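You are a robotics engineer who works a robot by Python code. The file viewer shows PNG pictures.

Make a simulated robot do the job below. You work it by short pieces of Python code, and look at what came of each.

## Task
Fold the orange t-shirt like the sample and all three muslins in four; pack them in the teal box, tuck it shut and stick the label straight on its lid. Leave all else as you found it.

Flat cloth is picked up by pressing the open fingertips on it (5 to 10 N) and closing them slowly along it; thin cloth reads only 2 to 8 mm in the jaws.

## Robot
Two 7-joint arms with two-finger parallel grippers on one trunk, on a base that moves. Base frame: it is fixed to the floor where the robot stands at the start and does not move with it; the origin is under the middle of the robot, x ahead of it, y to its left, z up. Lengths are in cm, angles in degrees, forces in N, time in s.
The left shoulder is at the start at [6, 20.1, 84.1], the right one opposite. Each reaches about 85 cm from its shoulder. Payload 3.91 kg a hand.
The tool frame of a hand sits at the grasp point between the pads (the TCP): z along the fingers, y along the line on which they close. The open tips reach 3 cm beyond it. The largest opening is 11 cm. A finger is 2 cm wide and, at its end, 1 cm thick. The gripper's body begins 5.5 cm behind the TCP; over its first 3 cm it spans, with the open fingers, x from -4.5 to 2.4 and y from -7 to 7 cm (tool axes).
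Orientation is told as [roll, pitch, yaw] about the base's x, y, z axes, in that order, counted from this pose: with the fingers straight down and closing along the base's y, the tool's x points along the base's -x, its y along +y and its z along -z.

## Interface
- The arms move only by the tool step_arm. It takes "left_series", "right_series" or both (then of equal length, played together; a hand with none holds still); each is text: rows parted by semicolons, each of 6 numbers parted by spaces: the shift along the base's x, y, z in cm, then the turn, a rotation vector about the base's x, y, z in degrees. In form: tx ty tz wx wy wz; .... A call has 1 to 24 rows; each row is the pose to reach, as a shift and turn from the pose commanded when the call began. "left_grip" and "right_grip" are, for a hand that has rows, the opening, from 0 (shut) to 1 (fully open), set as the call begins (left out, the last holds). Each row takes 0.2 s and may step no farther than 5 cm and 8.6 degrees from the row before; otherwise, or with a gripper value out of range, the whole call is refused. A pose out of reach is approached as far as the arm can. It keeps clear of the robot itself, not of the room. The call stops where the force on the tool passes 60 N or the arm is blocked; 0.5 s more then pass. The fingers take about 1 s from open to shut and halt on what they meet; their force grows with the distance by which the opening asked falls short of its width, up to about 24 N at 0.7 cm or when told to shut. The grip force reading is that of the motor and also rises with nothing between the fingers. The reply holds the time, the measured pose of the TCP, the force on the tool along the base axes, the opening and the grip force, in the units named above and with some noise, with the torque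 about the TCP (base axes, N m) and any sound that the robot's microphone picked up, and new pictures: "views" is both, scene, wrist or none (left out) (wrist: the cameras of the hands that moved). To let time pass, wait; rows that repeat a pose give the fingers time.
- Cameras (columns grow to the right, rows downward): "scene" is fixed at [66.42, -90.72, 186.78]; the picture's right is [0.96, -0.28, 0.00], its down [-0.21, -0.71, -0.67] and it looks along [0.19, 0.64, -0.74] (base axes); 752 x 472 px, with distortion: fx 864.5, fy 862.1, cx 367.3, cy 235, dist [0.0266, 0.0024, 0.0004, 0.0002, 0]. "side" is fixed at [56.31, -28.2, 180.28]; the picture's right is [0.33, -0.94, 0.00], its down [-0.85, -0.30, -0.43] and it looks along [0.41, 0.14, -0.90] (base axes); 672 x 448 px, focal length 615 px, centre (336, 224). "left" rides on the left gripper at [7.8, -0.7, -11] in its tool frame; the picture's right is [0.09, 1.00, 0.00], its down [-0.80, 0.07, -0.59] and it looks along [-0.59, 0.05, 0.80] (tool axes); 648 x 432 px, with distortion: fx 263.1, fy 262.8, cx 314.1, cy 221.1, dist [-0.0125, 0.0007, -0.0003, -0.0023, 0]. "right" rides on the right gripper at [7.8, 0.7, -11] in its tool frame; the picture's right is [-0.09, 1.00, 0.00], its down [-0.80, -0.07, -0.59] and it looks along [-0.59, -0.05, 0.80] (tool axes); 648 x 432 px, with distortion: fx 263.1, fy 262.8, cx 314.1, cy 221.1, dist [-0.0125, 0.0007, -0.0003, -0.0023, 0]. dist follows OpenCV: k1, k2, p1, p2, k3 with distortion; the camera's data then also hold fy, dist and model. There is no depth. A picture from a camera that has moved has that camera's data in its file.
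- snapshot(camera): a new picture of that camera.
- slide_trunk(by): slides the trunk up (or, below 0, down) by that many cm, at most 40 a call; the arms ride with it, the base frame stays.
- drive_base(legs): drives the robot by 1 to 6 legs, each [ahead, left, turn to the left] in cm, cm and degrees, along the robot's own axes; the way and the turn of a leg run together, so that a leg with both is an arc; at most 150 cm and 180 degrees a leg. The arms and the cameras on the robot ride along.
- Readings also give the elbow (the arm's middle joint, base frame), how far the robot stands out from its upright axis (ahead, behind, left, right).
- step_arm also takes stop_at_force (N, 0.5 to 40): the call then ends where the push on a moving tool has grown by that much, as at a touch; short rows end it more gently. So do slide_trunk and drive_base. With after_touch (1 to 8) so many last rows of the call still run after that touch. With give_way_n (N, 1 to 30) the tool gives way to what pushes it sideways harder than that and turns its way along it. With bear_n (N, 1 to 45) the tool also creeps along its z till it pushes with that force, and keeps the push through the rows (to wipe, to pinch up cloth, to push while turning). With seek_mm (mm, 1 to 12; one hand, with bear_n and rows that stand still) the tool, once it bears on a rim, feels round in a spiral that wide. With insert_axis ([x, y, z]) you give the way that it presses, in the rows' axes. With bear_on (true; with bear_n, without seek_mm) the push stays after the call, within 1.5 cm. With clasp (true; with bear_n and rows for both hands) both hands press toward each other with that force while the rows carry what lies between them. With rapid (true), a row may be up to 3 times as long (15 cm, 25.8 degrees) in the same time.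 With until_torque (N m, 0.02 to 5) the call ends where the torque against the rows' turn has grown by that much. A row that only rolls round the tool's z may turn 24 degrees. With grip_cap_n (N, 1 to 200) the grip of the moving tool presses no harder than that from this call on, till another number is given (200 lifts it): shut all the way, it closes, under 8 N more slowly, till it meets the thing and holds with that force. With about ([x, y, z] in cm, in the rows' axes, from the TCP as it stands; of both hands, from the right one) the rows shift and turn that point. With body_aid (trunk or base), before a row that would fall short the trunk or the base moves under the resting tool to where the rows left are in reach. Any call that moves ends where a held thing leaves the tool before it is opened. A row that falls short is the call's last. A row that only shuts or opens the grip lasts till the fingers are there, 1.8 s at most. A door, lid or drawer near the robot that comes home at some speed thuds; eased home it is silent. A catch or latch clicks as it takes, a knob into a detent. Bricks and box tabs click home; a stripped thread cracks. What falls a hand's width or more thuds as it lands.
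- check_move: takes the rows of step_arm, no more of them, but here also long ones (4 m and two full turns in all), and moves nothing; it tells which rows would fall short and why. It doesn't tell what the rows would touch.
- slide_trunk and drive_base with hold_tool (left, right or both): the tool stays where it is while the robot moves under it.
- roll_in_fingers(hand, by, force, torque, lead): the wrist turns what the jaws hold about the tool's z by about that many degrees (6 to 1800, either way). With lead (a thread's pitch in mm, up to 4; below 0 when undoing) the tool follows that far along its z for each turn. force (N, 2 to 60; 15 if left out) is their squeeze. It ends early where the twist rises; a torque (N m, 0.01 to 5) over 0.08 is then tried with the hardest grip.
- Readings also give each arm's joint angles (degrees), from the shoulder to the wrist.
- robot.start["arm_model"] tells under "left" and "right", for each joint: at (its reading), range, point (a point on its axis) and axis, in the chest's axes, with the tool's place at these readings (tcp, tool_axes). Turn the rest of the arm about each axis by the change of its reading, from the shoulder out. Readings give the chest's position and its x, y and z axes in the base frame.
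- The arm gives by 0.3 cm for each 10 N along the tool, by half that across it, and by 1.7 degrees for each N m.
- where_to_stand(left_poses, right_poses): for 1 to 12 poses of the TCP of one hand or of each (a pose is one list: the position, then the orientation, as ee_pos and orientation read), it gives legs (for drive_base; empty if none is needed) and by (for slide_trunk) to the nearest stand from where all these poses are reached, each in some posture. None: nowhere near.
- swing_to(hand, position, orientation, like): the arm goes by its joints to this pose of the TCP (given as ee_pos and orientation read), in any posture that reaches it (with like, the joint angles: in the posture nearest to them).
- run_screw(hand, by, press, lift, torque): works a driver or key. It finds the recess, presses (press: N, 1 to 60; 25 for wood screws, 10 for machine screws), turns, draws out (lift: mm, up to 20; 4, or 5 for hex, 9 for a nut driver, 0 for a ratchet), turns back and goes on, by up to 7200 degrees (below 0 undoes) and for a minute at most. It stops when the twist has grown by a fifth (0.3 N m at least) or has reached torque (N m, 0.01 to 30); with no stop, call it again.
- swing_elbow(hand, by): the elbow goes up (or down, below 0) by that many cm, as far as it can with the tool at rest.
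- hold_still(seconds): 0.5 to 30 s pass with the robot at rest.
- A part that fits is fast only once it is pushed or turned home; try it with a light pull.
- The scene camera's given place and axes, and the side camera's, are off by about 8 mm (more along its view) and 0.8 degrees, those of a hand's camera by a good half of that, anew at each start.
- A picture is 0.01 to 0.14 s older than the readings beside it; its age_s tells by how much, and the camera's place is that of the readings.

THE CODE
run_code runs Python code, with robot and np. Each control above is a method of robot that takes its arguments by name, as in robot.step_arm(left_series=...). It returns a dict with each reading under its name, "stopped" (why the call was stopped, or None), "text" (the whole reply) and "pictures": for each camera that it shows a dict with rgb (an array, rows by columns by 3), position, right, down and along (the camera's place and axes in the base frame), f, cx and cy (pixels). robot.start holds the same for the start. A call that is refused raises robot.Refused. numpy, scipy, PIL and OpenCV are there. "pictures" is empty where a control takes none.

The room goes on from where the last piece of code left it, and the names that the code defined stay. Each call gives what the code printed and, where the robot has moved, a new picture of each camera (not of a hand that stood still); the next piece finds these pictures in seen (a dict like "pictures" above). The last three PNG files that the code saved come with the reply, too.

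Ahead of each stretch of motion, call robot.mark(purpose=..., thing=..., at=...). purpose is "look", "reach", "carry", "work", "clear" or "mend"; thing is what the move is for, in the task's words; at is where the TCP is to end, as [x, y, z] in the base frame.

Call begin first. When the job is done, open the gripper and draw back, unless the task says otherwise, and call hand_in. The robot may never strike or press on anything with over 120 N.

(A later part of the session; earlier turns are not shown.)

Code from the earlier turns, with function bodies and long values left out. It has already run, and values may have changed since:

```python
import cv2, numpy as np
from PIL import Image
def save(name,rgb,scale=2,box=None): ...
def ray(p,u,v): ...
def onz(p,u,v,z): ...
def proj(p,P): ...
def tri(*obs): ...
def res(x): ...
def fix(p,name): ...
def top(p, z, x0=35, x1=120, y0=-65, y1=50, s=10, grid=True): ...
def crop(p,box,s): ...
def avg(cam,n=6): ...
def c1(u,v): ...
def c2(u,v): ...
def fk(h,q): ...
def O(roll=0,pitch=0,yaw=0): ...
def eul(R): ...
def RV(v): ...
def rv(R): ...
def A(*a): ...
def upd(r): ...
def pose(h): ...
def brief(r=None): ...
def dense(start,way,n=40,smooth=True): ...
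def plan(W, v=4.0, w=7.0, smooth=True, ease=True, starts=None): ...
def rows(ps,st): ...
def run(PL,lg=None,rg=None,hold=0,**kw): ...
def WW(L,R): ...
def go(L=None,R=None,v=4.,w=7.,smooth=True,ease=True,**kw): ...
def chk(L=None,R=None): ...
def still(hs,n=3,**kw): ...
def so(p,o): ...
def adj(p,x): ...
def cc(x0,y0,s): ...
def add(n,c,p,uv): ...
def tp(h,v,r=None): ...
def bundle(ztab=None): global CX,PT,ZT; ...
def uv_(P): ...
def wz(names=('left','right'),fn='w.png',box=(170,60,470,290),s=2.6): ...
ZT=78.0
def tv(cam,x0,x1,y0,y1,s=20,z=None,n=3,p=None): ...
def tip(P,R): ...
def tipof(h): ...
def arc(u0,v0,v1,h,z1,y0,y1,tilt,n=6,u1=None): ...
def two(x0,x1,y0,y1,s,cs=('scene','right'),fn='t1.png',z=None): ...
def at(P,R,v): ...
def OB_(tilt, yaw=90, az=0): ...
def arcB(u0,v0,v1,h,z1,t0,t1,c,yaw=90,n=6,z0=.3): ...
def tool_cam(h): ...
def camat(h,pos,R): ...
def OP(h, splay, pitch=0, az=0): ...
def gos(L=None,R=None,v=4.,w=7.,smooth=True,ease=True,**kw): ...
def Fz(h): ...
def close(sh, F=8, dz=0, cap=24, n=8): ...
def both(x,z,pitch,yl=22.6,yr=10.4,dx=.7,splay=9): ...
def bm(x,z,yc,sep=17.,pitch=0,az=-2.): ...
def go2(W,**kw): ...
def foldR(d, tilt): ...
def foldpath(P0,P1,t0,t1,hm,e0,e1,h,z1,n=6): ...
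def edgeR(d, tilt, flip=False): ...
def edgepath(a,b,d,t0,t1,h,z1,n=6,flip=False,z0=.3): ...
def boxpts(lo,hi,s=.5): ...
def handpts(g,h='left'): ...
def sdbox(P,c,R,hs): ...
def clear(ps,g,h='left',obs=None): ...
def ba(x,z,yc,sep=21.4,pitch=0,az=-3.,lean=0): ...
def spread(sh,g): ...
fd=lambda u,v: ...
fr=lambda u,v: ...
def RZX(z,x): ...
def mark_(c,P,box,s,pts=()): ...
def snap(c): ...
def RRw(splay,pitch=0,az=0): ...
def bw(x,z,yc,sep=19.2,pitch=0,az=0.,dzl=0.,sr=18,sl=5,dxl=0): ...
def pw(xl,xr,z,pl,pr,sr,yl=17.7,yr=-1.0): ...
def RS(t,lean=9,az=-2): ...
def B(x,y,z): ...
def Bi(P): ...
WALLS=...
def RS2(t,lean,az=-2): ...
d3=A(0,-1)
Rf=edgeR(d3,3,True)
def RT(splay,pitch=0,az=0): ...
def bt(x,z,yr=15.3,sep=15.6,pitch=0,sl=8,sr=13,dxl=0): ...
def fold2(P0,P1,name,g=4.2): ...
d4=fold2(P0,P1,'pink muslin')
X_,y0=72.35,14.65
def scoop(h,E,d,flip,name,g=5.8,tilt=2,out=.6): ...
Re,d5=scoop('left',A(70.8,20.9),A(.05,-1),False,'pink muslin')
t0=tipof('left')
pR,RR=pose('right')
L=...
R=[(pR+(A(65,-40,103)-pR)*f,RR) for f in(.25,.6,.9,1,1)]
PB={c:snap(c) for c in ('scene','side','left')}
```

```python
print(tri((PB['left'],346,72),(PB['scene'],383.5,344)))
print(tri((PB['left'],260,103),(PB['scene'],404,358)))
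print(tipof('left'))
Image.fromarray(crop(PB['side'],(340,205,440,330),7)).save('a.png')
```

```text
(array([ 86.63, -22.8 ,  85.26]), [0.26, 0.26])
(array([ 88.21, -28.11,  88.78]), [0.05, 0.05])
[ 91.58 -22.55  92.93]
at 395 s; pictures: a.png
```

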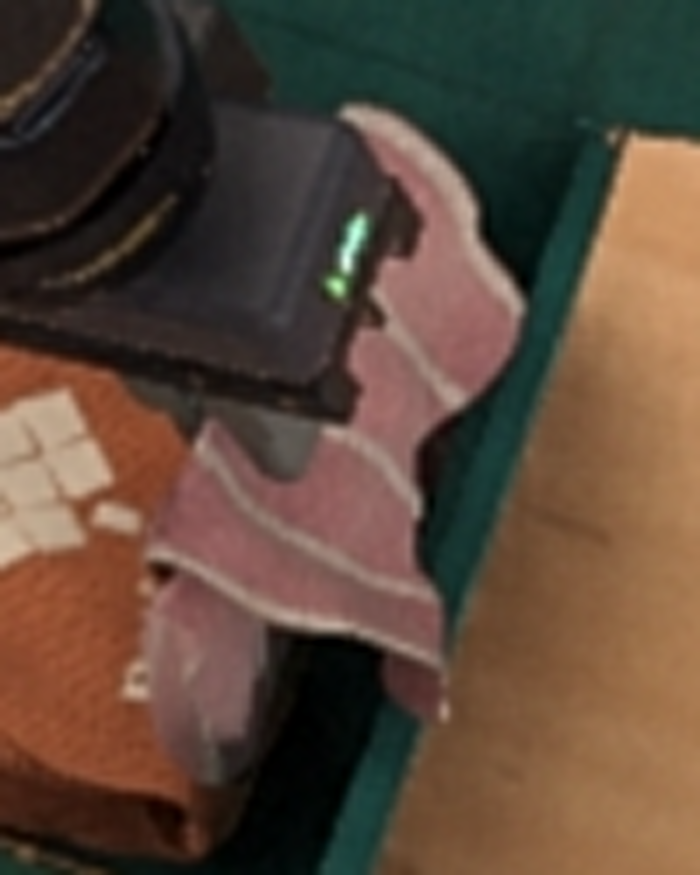

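```python
pth=[tip((91.6,-23.6,ZT+12.3),RS2(-22,5)),tip((91.6,-23,ZT+10.4),RS2(-22,5)),tip((91.5,-20.3,ZT+8.8),RS2(-22,5)),tip((91.5,-17.2,ZT+7),RS2(-20,5)),tip((91.4,-14.8,ZT+5.4),RS2(-16,5)),tip((91.4,-13.4,ZT+4.3),RS2(-12,5))]
print(clear(plan(WW(pth,None),2,6)['left'],.5,'left',WALLS))
gos(L=pth,v=1.7,w=5,hold=1);brief()
Image.fromarray(np.hstack([tv(c,80,106,-29,-1,s=21,z=ZT+3.3,p=avg(c,2)) for c in ('left','side','scene')])).save('t1.png')
```

```text
{('fing', 'rw'): 2.6, ('body', 'lw'): 0.9}
t 397.8 stopped: None
  l [91.21, -12.66, 85.17] [-12.3, -5.1, -1.9] F [-0.5, -1.1, -0.3] gap 0.41 gf 23.9 elb [68.01, 3.8, 124.7]
  r [65.04, -39.95, 102.92] [-2.9, 0.1, -0.1] F [0.7, -0.2, -0.1] gap 2.2 gf 0.0 elb [43.9, -45.7, 145.6]
  > left joints allow a turn about the tool's z of: [210.0, -190.0]
at 398 s; pictures: scene, left, side, t1.png
```

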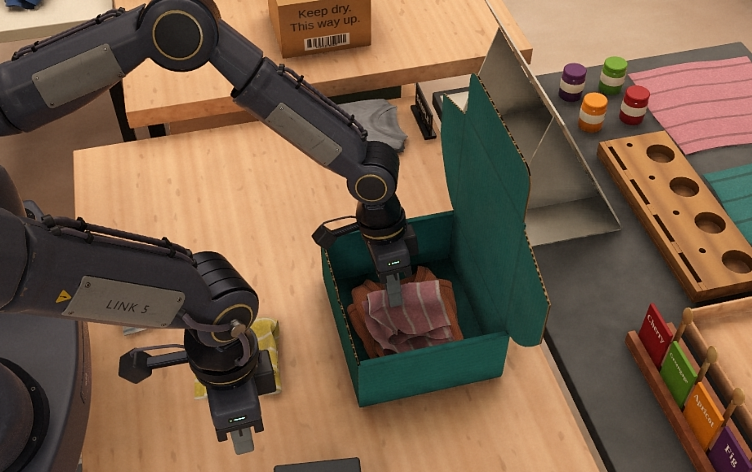

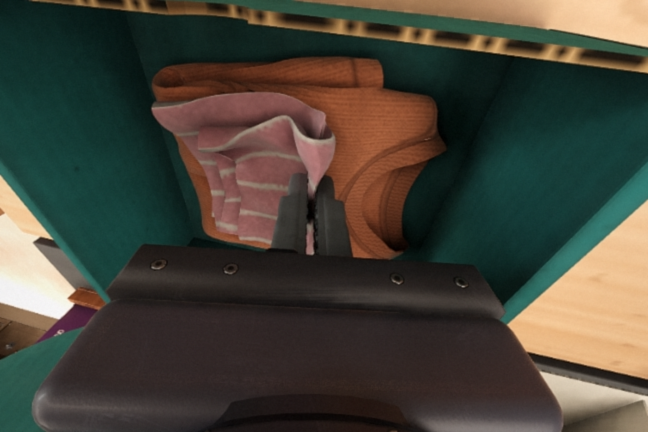

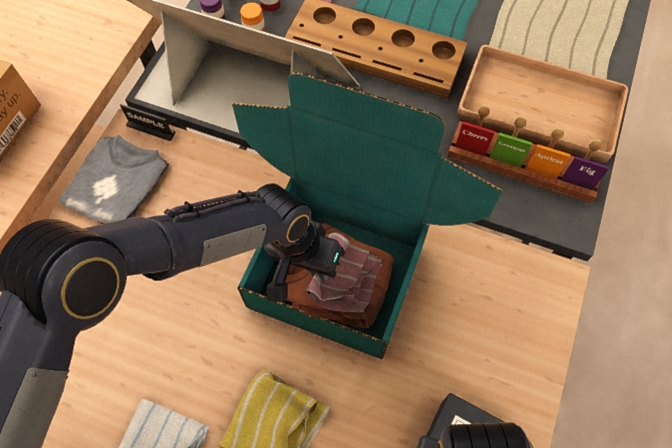

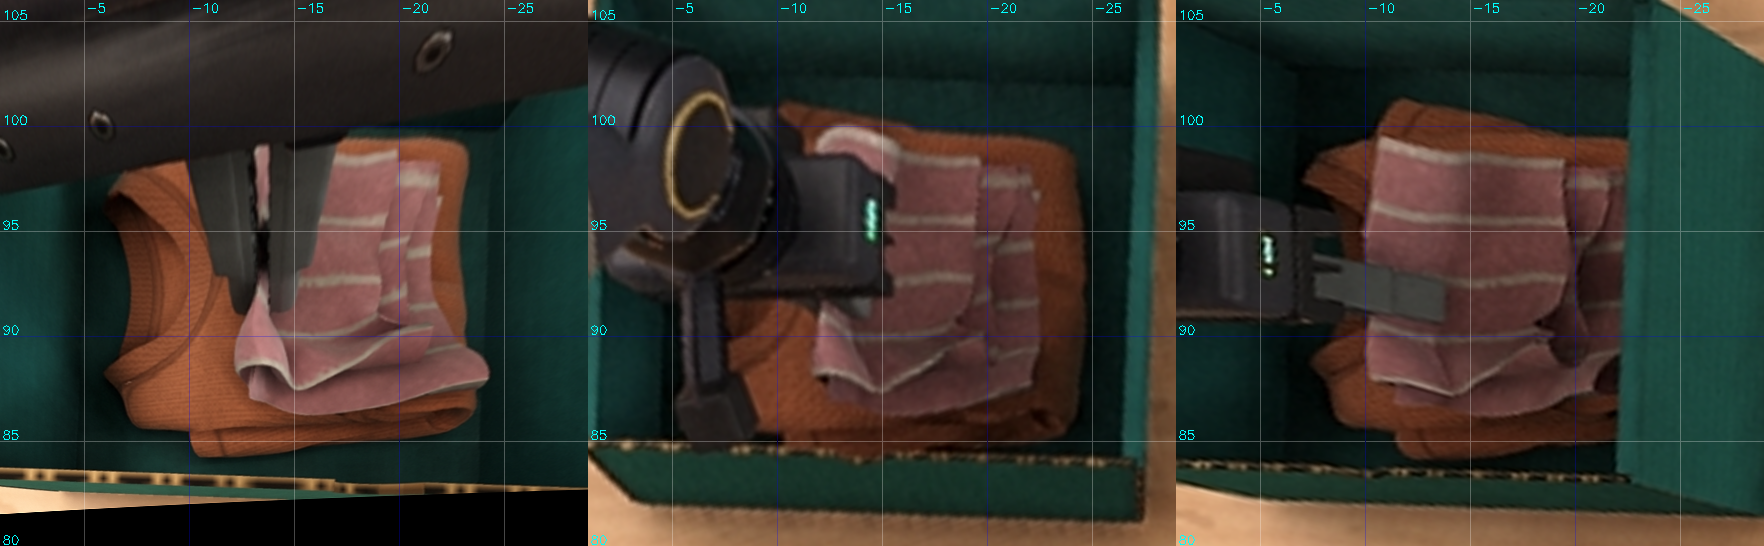

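```python
robot.mark(purpose='clear',thing='pink muslin',at=[91,-10,92])
pth=[tip((91.4,-13.4+2.1*f,ZT+4.3+.25*f),RS2(-12+7*f,5)) for f in(.2,.6,1,1,1)]
print(clear(pth[-1:],4.6,'left',WALLS))
run({'left':pth},lg=4.6);brief()
Image.fromarray(crop(avg('left',2),(100,30,460,260),3.6)).save('a.png')
```

```text
{('fing', 'lw'): 2.9, ('body', 'lw'): 1.5}
t 399.4 stopped: None
  l [91.14, -11.03, 85.52] [-4.9, -4.6, -2.1] F [-0.6, -0.6, -0.1] gap 4.61 gf 0.0 elb [67.6, 1.8, 125.6]
  r [65.04, -39.94, 102.93] [-2.9, 0.1, -0.1] F [0.5, -0.3, -0.2] gap 2.2 gf 0.1 elb [43.9, -45.7, 145.6]
  > left joints allow a turn about the tool's z of: [210.0, -180.0]
at 399 s; pictures: scene, left, side, a.png
```

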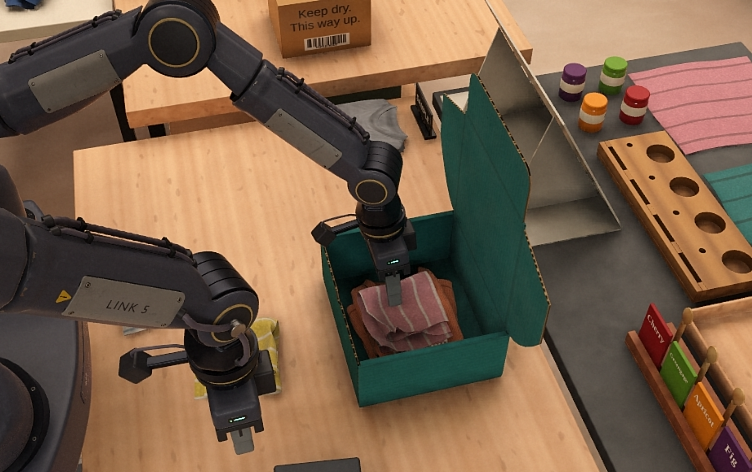

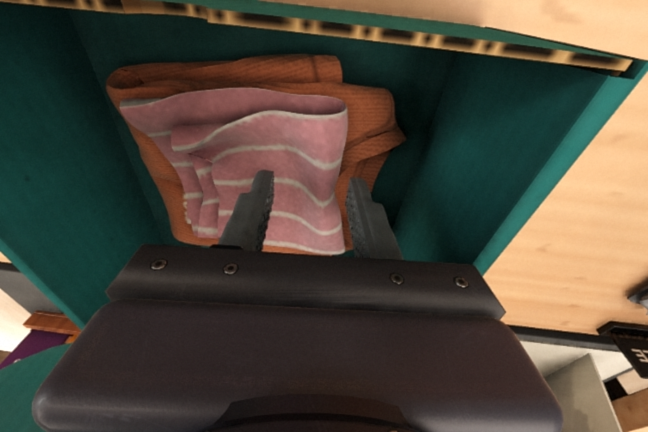

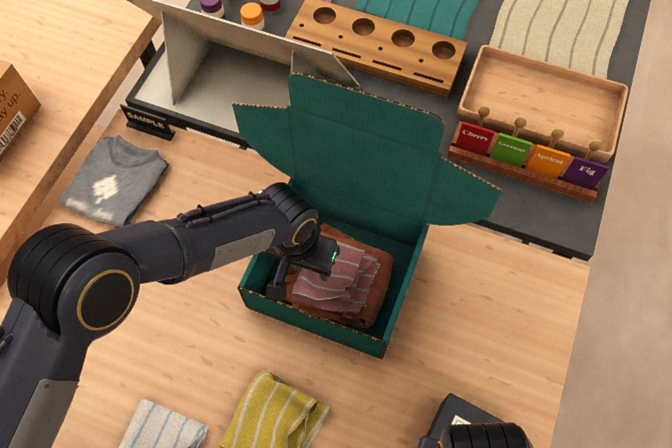

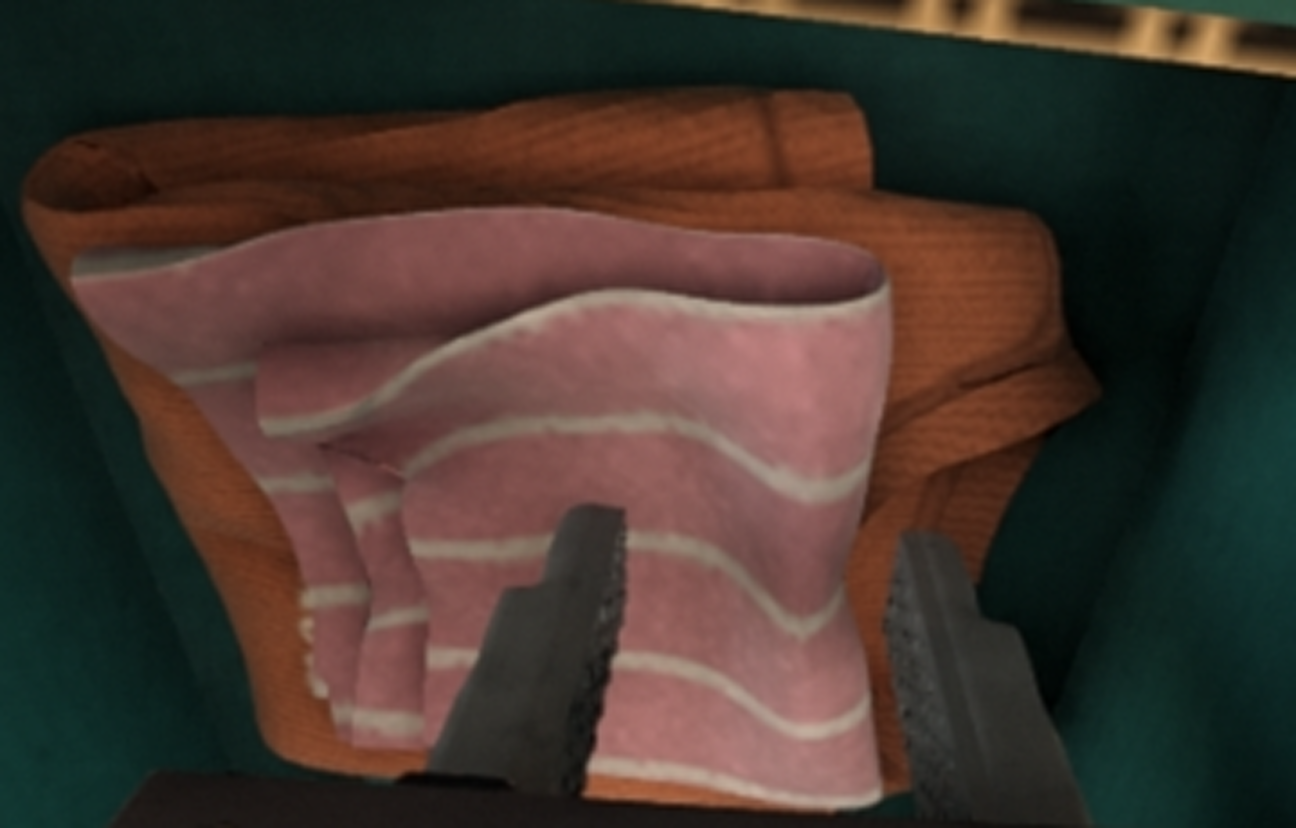

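```python
robot.mark(purpose='reach',thing='yellow muslin',at=[68,-10,81])
gos(L=[tip((91,-11,ZT+9),RS2(-5,5))],v=3)
pR,RR=pose('right')
L=[tip((87,-6,ZT+17),RS2(-4,4)),tip((73,7,ZT+17),O(yaw=-85)),tip((60,13,ZT+14),Rf)]
R=[(pR+A(0,1,0),RR),tip((66,-28,ZT+18),edgeR(d3,2)),tip((67.5,-11,ZT+10),edgeR(d3,2))]
gos(L=L,R=R,v=4.5,w=8,rg=5.8);brief()
Image.fromarray(np.hstack([tv('side',80,106,-29,-1,s=26,z=ZT+3.6,p=avg('side',4)),tv('right',54,80,-26,0,s=26,z=ZT+.8,p=avg('right',3))])).save('t1.png')
Image.fromarray(np.hstack([crop(avg('scene',4),(330,250,490,380),6),crop(avg('right',3),(160,0,440,217),3.6)[:780]])).save('a.png')
```

```text
t 407.5 stopped: None
  l [60.03, 13.14, 94.87] [2.7, 0.0, -180.0] F [-0.4, -0.5, -0.2] gap 4.61 gf 0.0 elb [45.0, 23.6, 141.1]
  r [67.49, -10.91, 91.03] [-2.1, 0.0, -0.1] F [0.2, -0.3, -0.1] gap 5.8 gf 0.0 elb [58.9, -25.7, 137.4]
  > left joints allow a turn about the tool's z of: [30.0, -360.0]
  > right joints allow a turn about the tool's z of: [180.0, -260.0]
at 408 s; pictures: scene, right, left, side, t1.png, a.png
```

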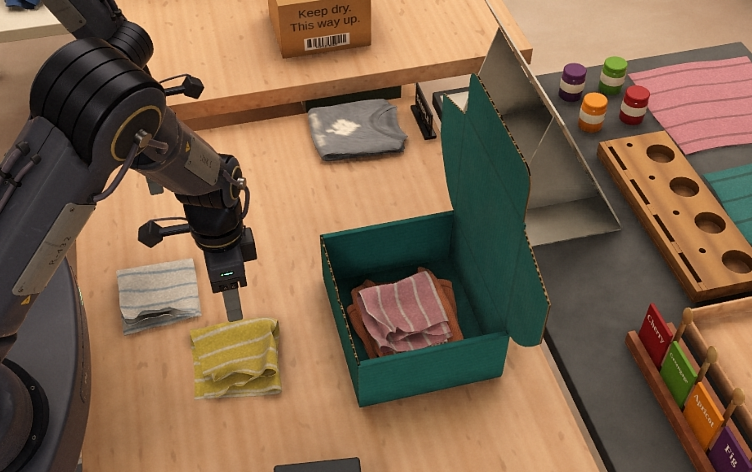

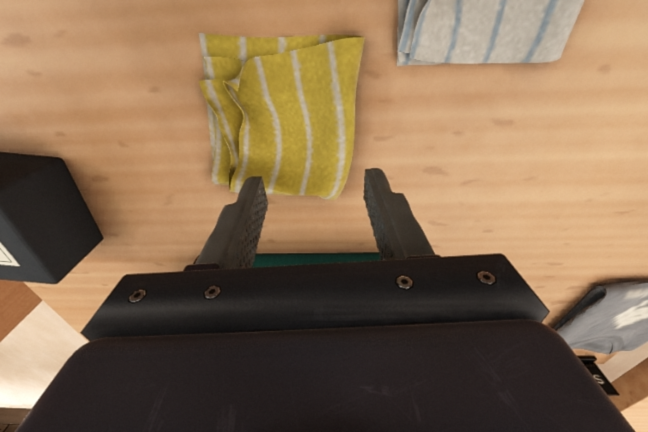

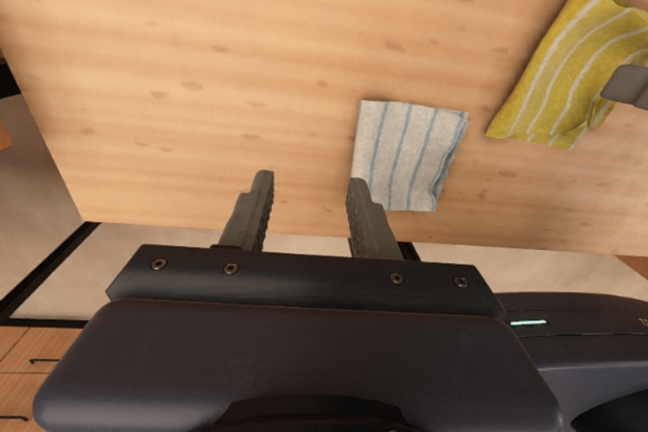

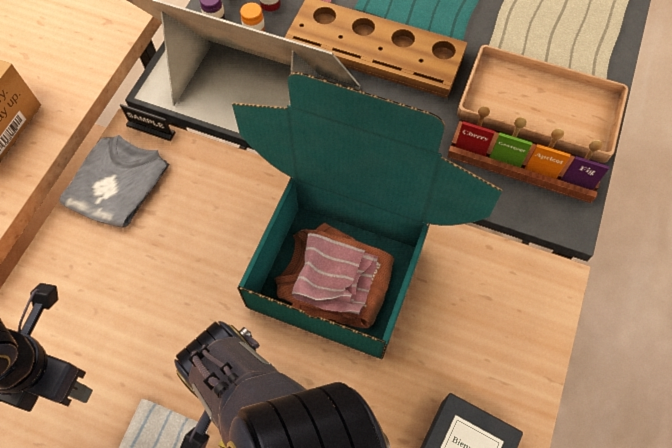

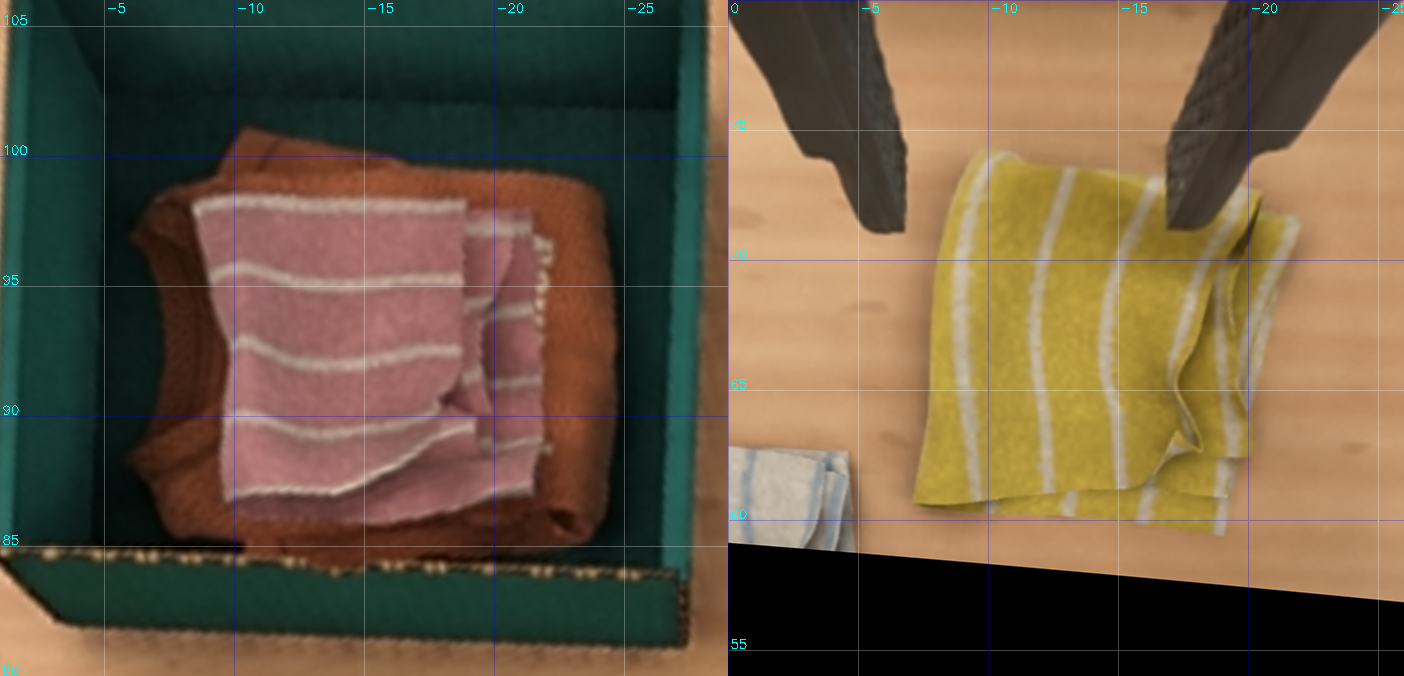

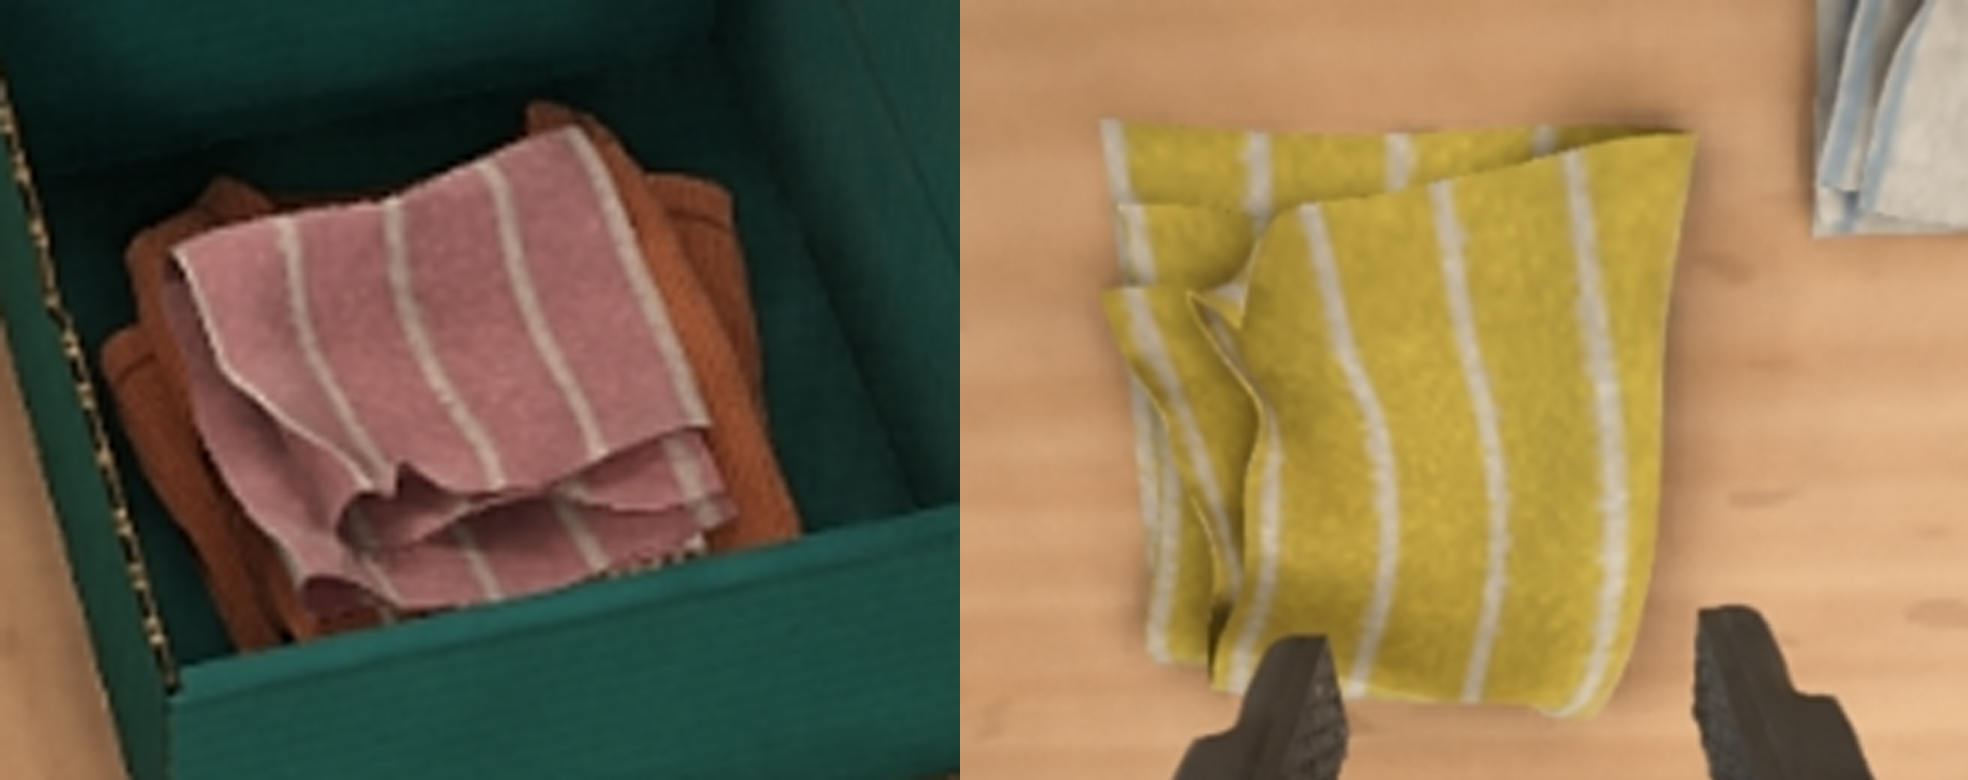

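```python
Re,d6=scoop('right',A(68.2,-7.95),A(-.13,-1),False,'yellow muslin',g=5.6,tilt=-.3)
robot.mark(purpose='carry',thing='yellow muslin',at=[94,-13,87])
t0=tipof('right')
gos(R=[tip(t0+A(0,-.4,3),Re)],v=2,hold=2,grip_cap_n=200);brief()
```

```text
press 2.4
press 6.6
t 411.8 stopped: None
  l [60.03, 13.14, 94.87] [2.7, 0.0, -179.9] F [-0.5, -0.5, -0.3] gap 4.61 gf 0.0 elb [45.0, 23.6, 141.1]
  r [67.65, -12.31, 81.28] [0.7, -0.2, -7.3] F [1.2, 2.1, 6.7] gap 1.04 gf 23.2 elb [62.3, -22.0, 131.2]
  > right joints allow a turn about the tool's z of: [180.0, -270.0]
t 413.1 stopped: None
  l [60.03, 13.15, 94.88] [2.7, 0.0, -179.9] F [-0.5, -0.4, -0.3] gap 4.61 gf 0.2 elb [44.9, 23.6, 141.1]
  r [67.58, -12.92, 84.01] [0.4, -0.1, -7.3] F [0.2, -0.3, -0.3] gap 0.92 gf 21.1 elb [61.7, -24.0, 133.3]
  > right joints allow a turn about the tool's z of: [180.0, -270.0]
at 413 s; pictures: scene, right, side, a.png
```

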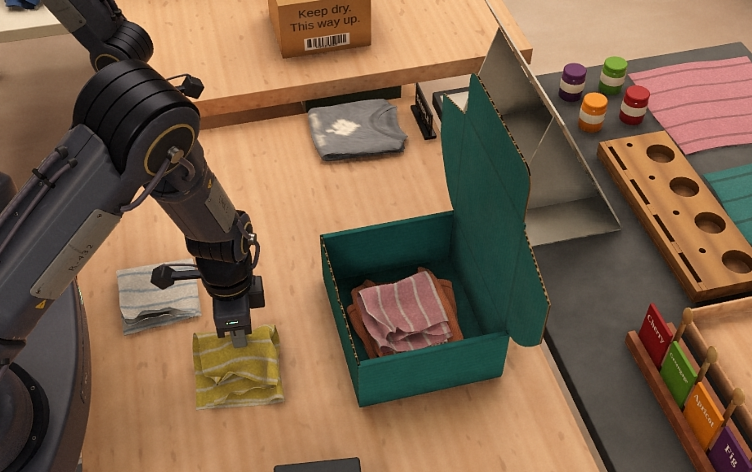

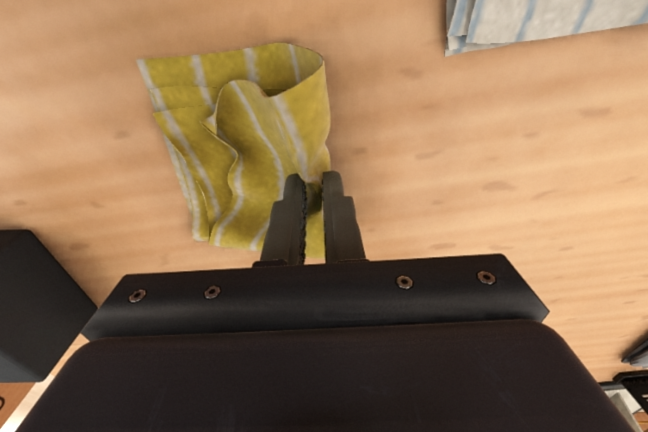

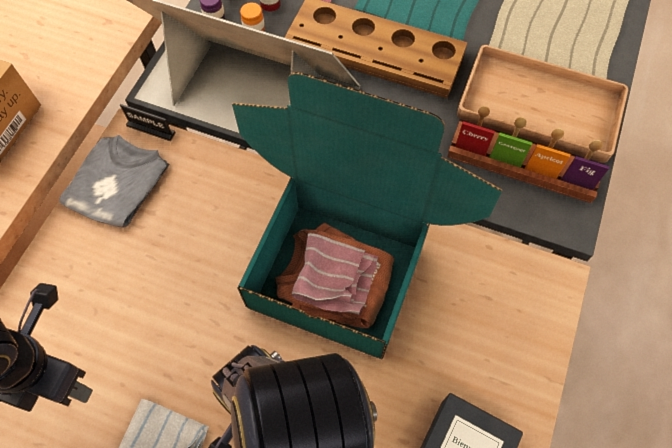

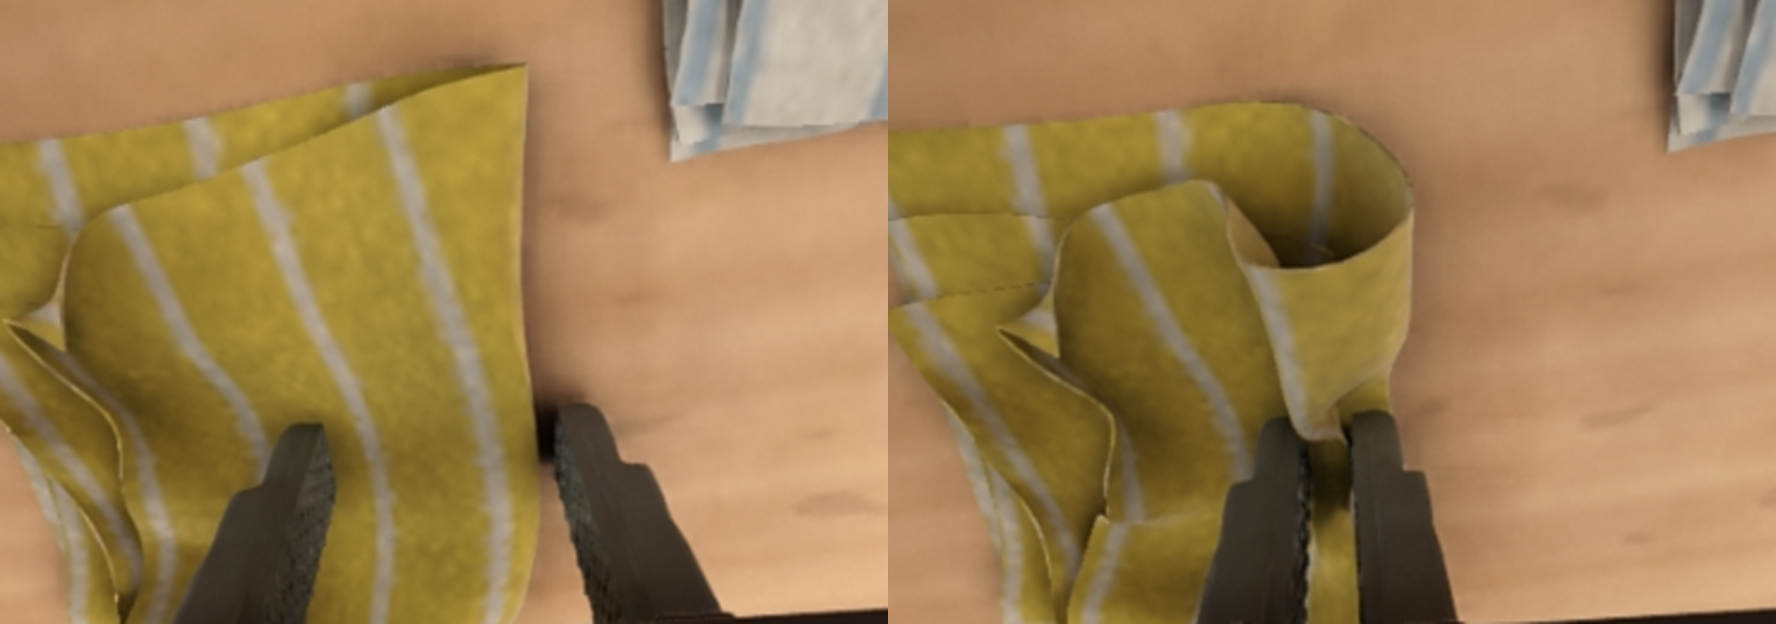

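```python
upd(robot.hold_still(seconds=1.5));brief()
PB={c:fix(avg(c,4),c) for c in ('right','scene','left')}
Image.fromarray(np.hstack([crop(PB['right'],(130,30,390,270),3.6),crop(PB['scene'],(180,305,300,413),8)])).save('a.png')
Image.fromarray(crop(PB['left'],(470,0,648,160),6)).save('b.png')
```

```text
t 414.6 stopped: None
  l [60.04, 13.14, 94.87] [2.7, 0.0, -179.9] F [-0.4, -0.3, -0.2] gap 4.61 gf 0.0 elb [44.9, 23.6, 141.1]
  r [67.59, -12.93, 84.0] [0.4, -0.1, -7.3] F [0.3, -0.3, -0.3] gap 0.92 gf 21.1 elb [61.7, -24.0, 133.3]
at 415 s; pictures: scene, side, a.png, b.png
```

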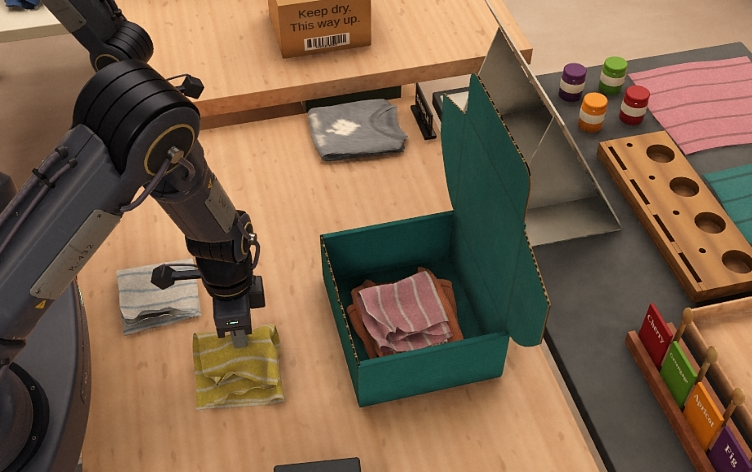

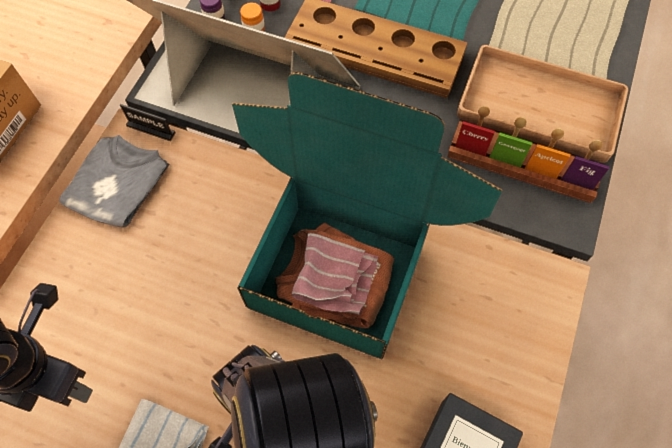

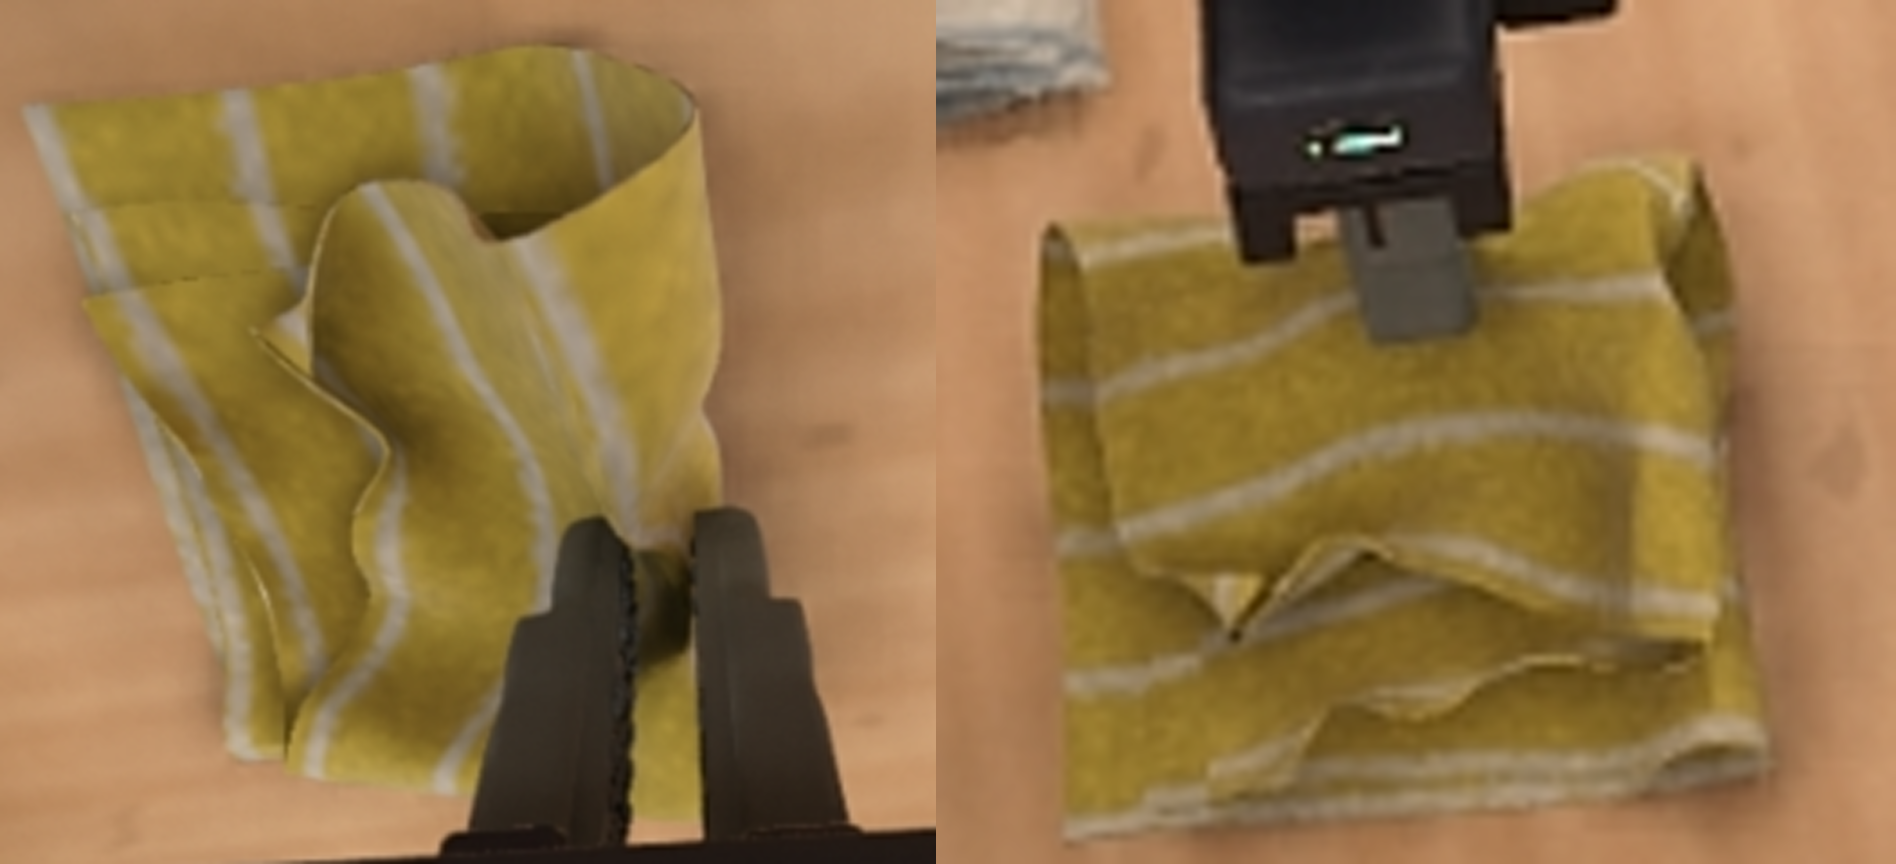

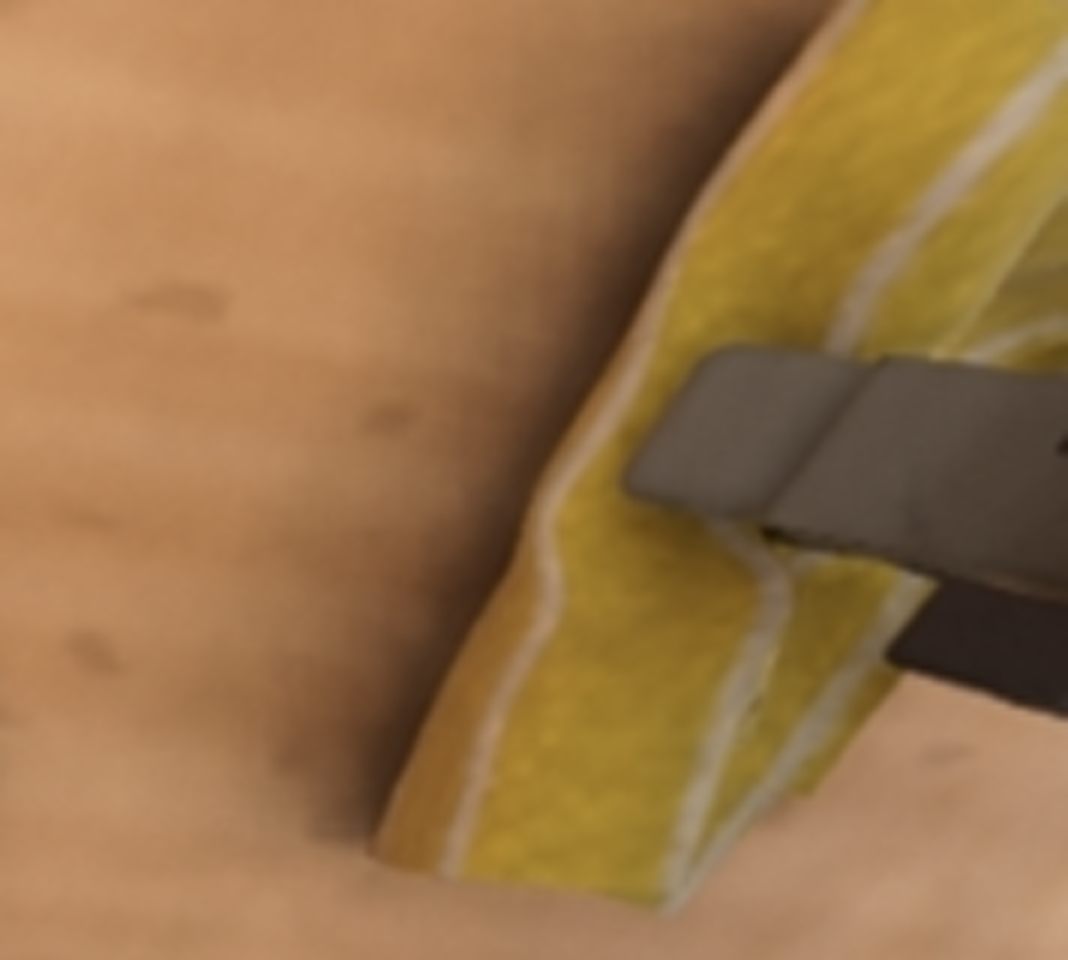

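```python
robot.mark(purpose='mend',thing='yellow muslin, top layer short',at=[67.4,-14,81.4])
t1=t0+A(0.1,1.2,0);t1[2]=ZT+.55
gos(R=[tip(t1,Re)],v=1.8,hold=1);print(Fz('right'))
sh=np.r_[d6,0]*1.6
run({'right':[tip(t1+sh*f+A(0,0,-.1),Re) for f in(.15,.45,.8,1,1)]},rg=6.4);brief()
gos(R=[tip(t1+sh+A(0,-.2,3),Re),tip((66.5,-15,ZT+9),Re)],v=3);brief()
Image.fromarray(np.hstack([tv(c,54,80,-27,-1,s=28,z=ZT+.8,p=avg(c,3)) for c in('right','scene')])).save('t1.png')
```

```text
4.1
t 417.0 stopped: None
  l [60.03, 13.15, 94.87] [2.7, 0.0, -179.9] F [-0.5, -0.5, -0.3] gap 4.61 gf 0.0 elb [44.9, 23.6, 141.1]
  r [67.53, -12.63, 81.26] [0.1, 0.0, -7.8] F [0.0, 0.5, 1.8] gap 6.36 gf 0.1 elb [62.4, -22.4, 131.1]
  > right joints allow a turn about the tool's z of: [180.0, -270.0]
t 418.4 stopped: None
  l [60.04, 13.13, 94.87] [2.7, 0.0, -179.9] F [-0.5, -0.5, -0.3] gap 4.61 gf 0.2 elb [44.9, 23.6, 141.1]
  r [66.52, -15.06, 89.9] [0.5, 0.1, -7.3] F [0.2, -0.3, -0.3] gap 6.36 gf 0.0 elb [58.9, -27.9, 138.1]
  > right joints allow a turn about the tool's z of: [190.0, -270.0]
at 418 s; pictures: scene, right, side, t1.png
```

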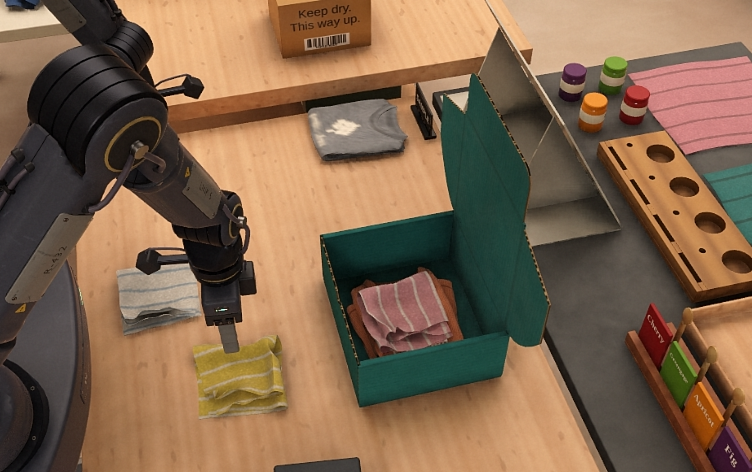

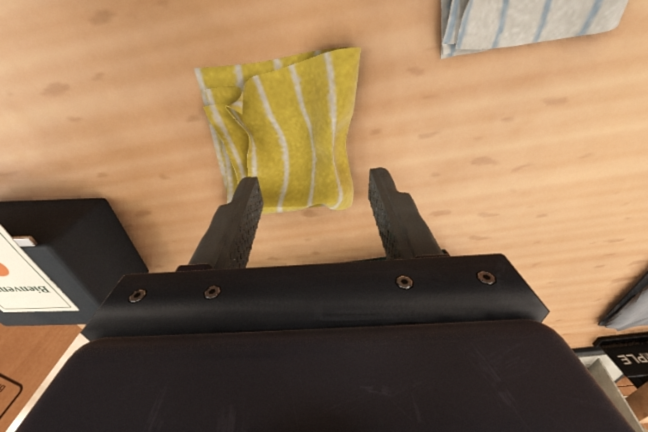

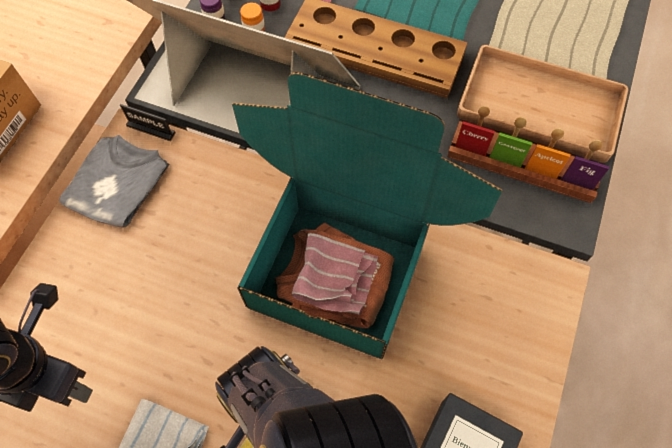

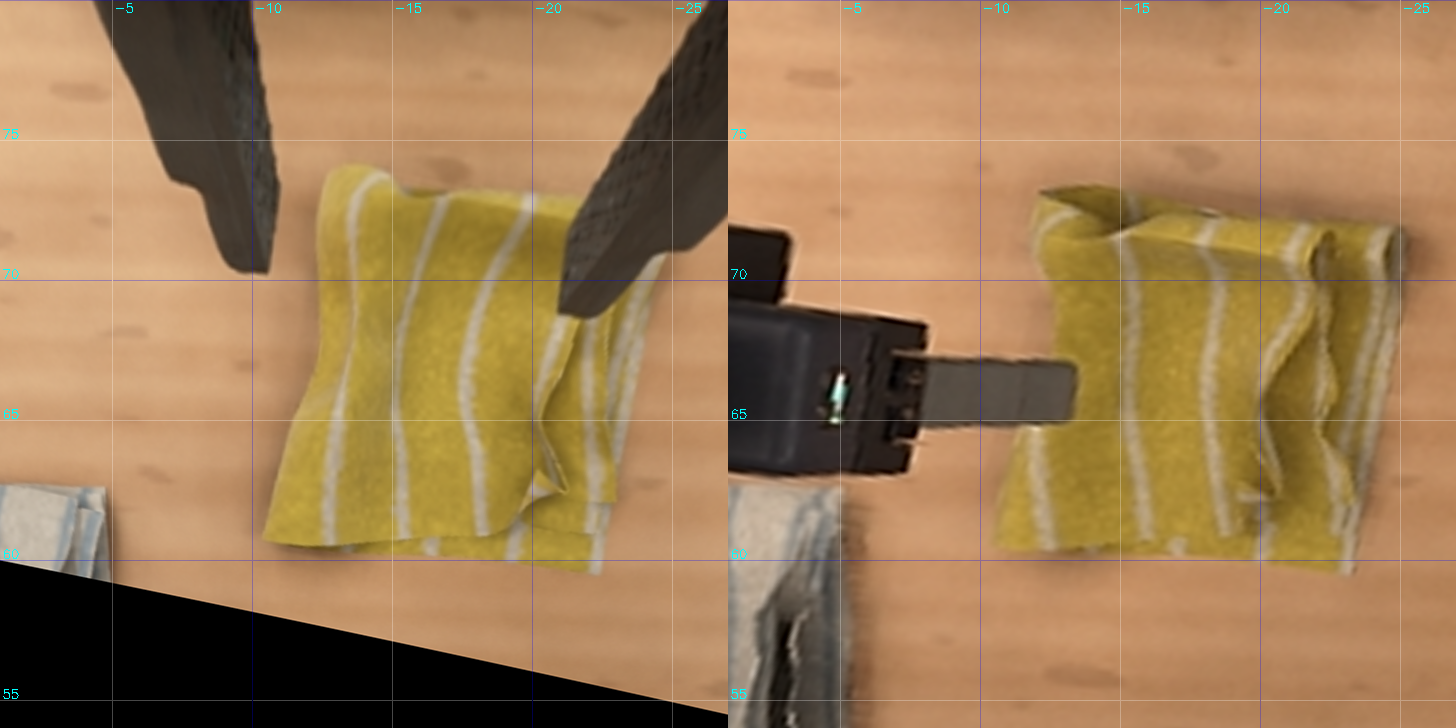

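```python
dk=A(-.806,-.592);Rk=edgeR(dk,2,True);print(eul(Rk))
gos(R=[tip((69,-15,ZT+9.5),O(yaw=60)),tip((71.4,-14,ZT+6.5),Rk)],v=3,w=12 if False else 8.3,rg=6.2)
Image.fromarray(tv('right',60,82,-25,-3,s=30,z=ZT+1.2,p=avg('right',3))).save('t1.png');brief()
```

```text
[  2.    0.  126.3]
t 422.5 stopped: None
  l [60.03, 13.12, 94.88] [2.7, 0.0, -179.9] F [-0.5, -0.5, -0.2] gap 4.61 gf 0.0 elb [45.0, 23.6, 141.2]
  r [71.51, -13.95, 87.4] [2.0, 0.2, 126.3] F [0.3, -0.1, 0.1] gap 6.36 gf 0.1 elb [66.3, -35.5, 129.5]
  > right joints allow a turn about the tool's z of: [310.0, -120.0]
at 422 s; pictures: scene, right, side, t1.png
```

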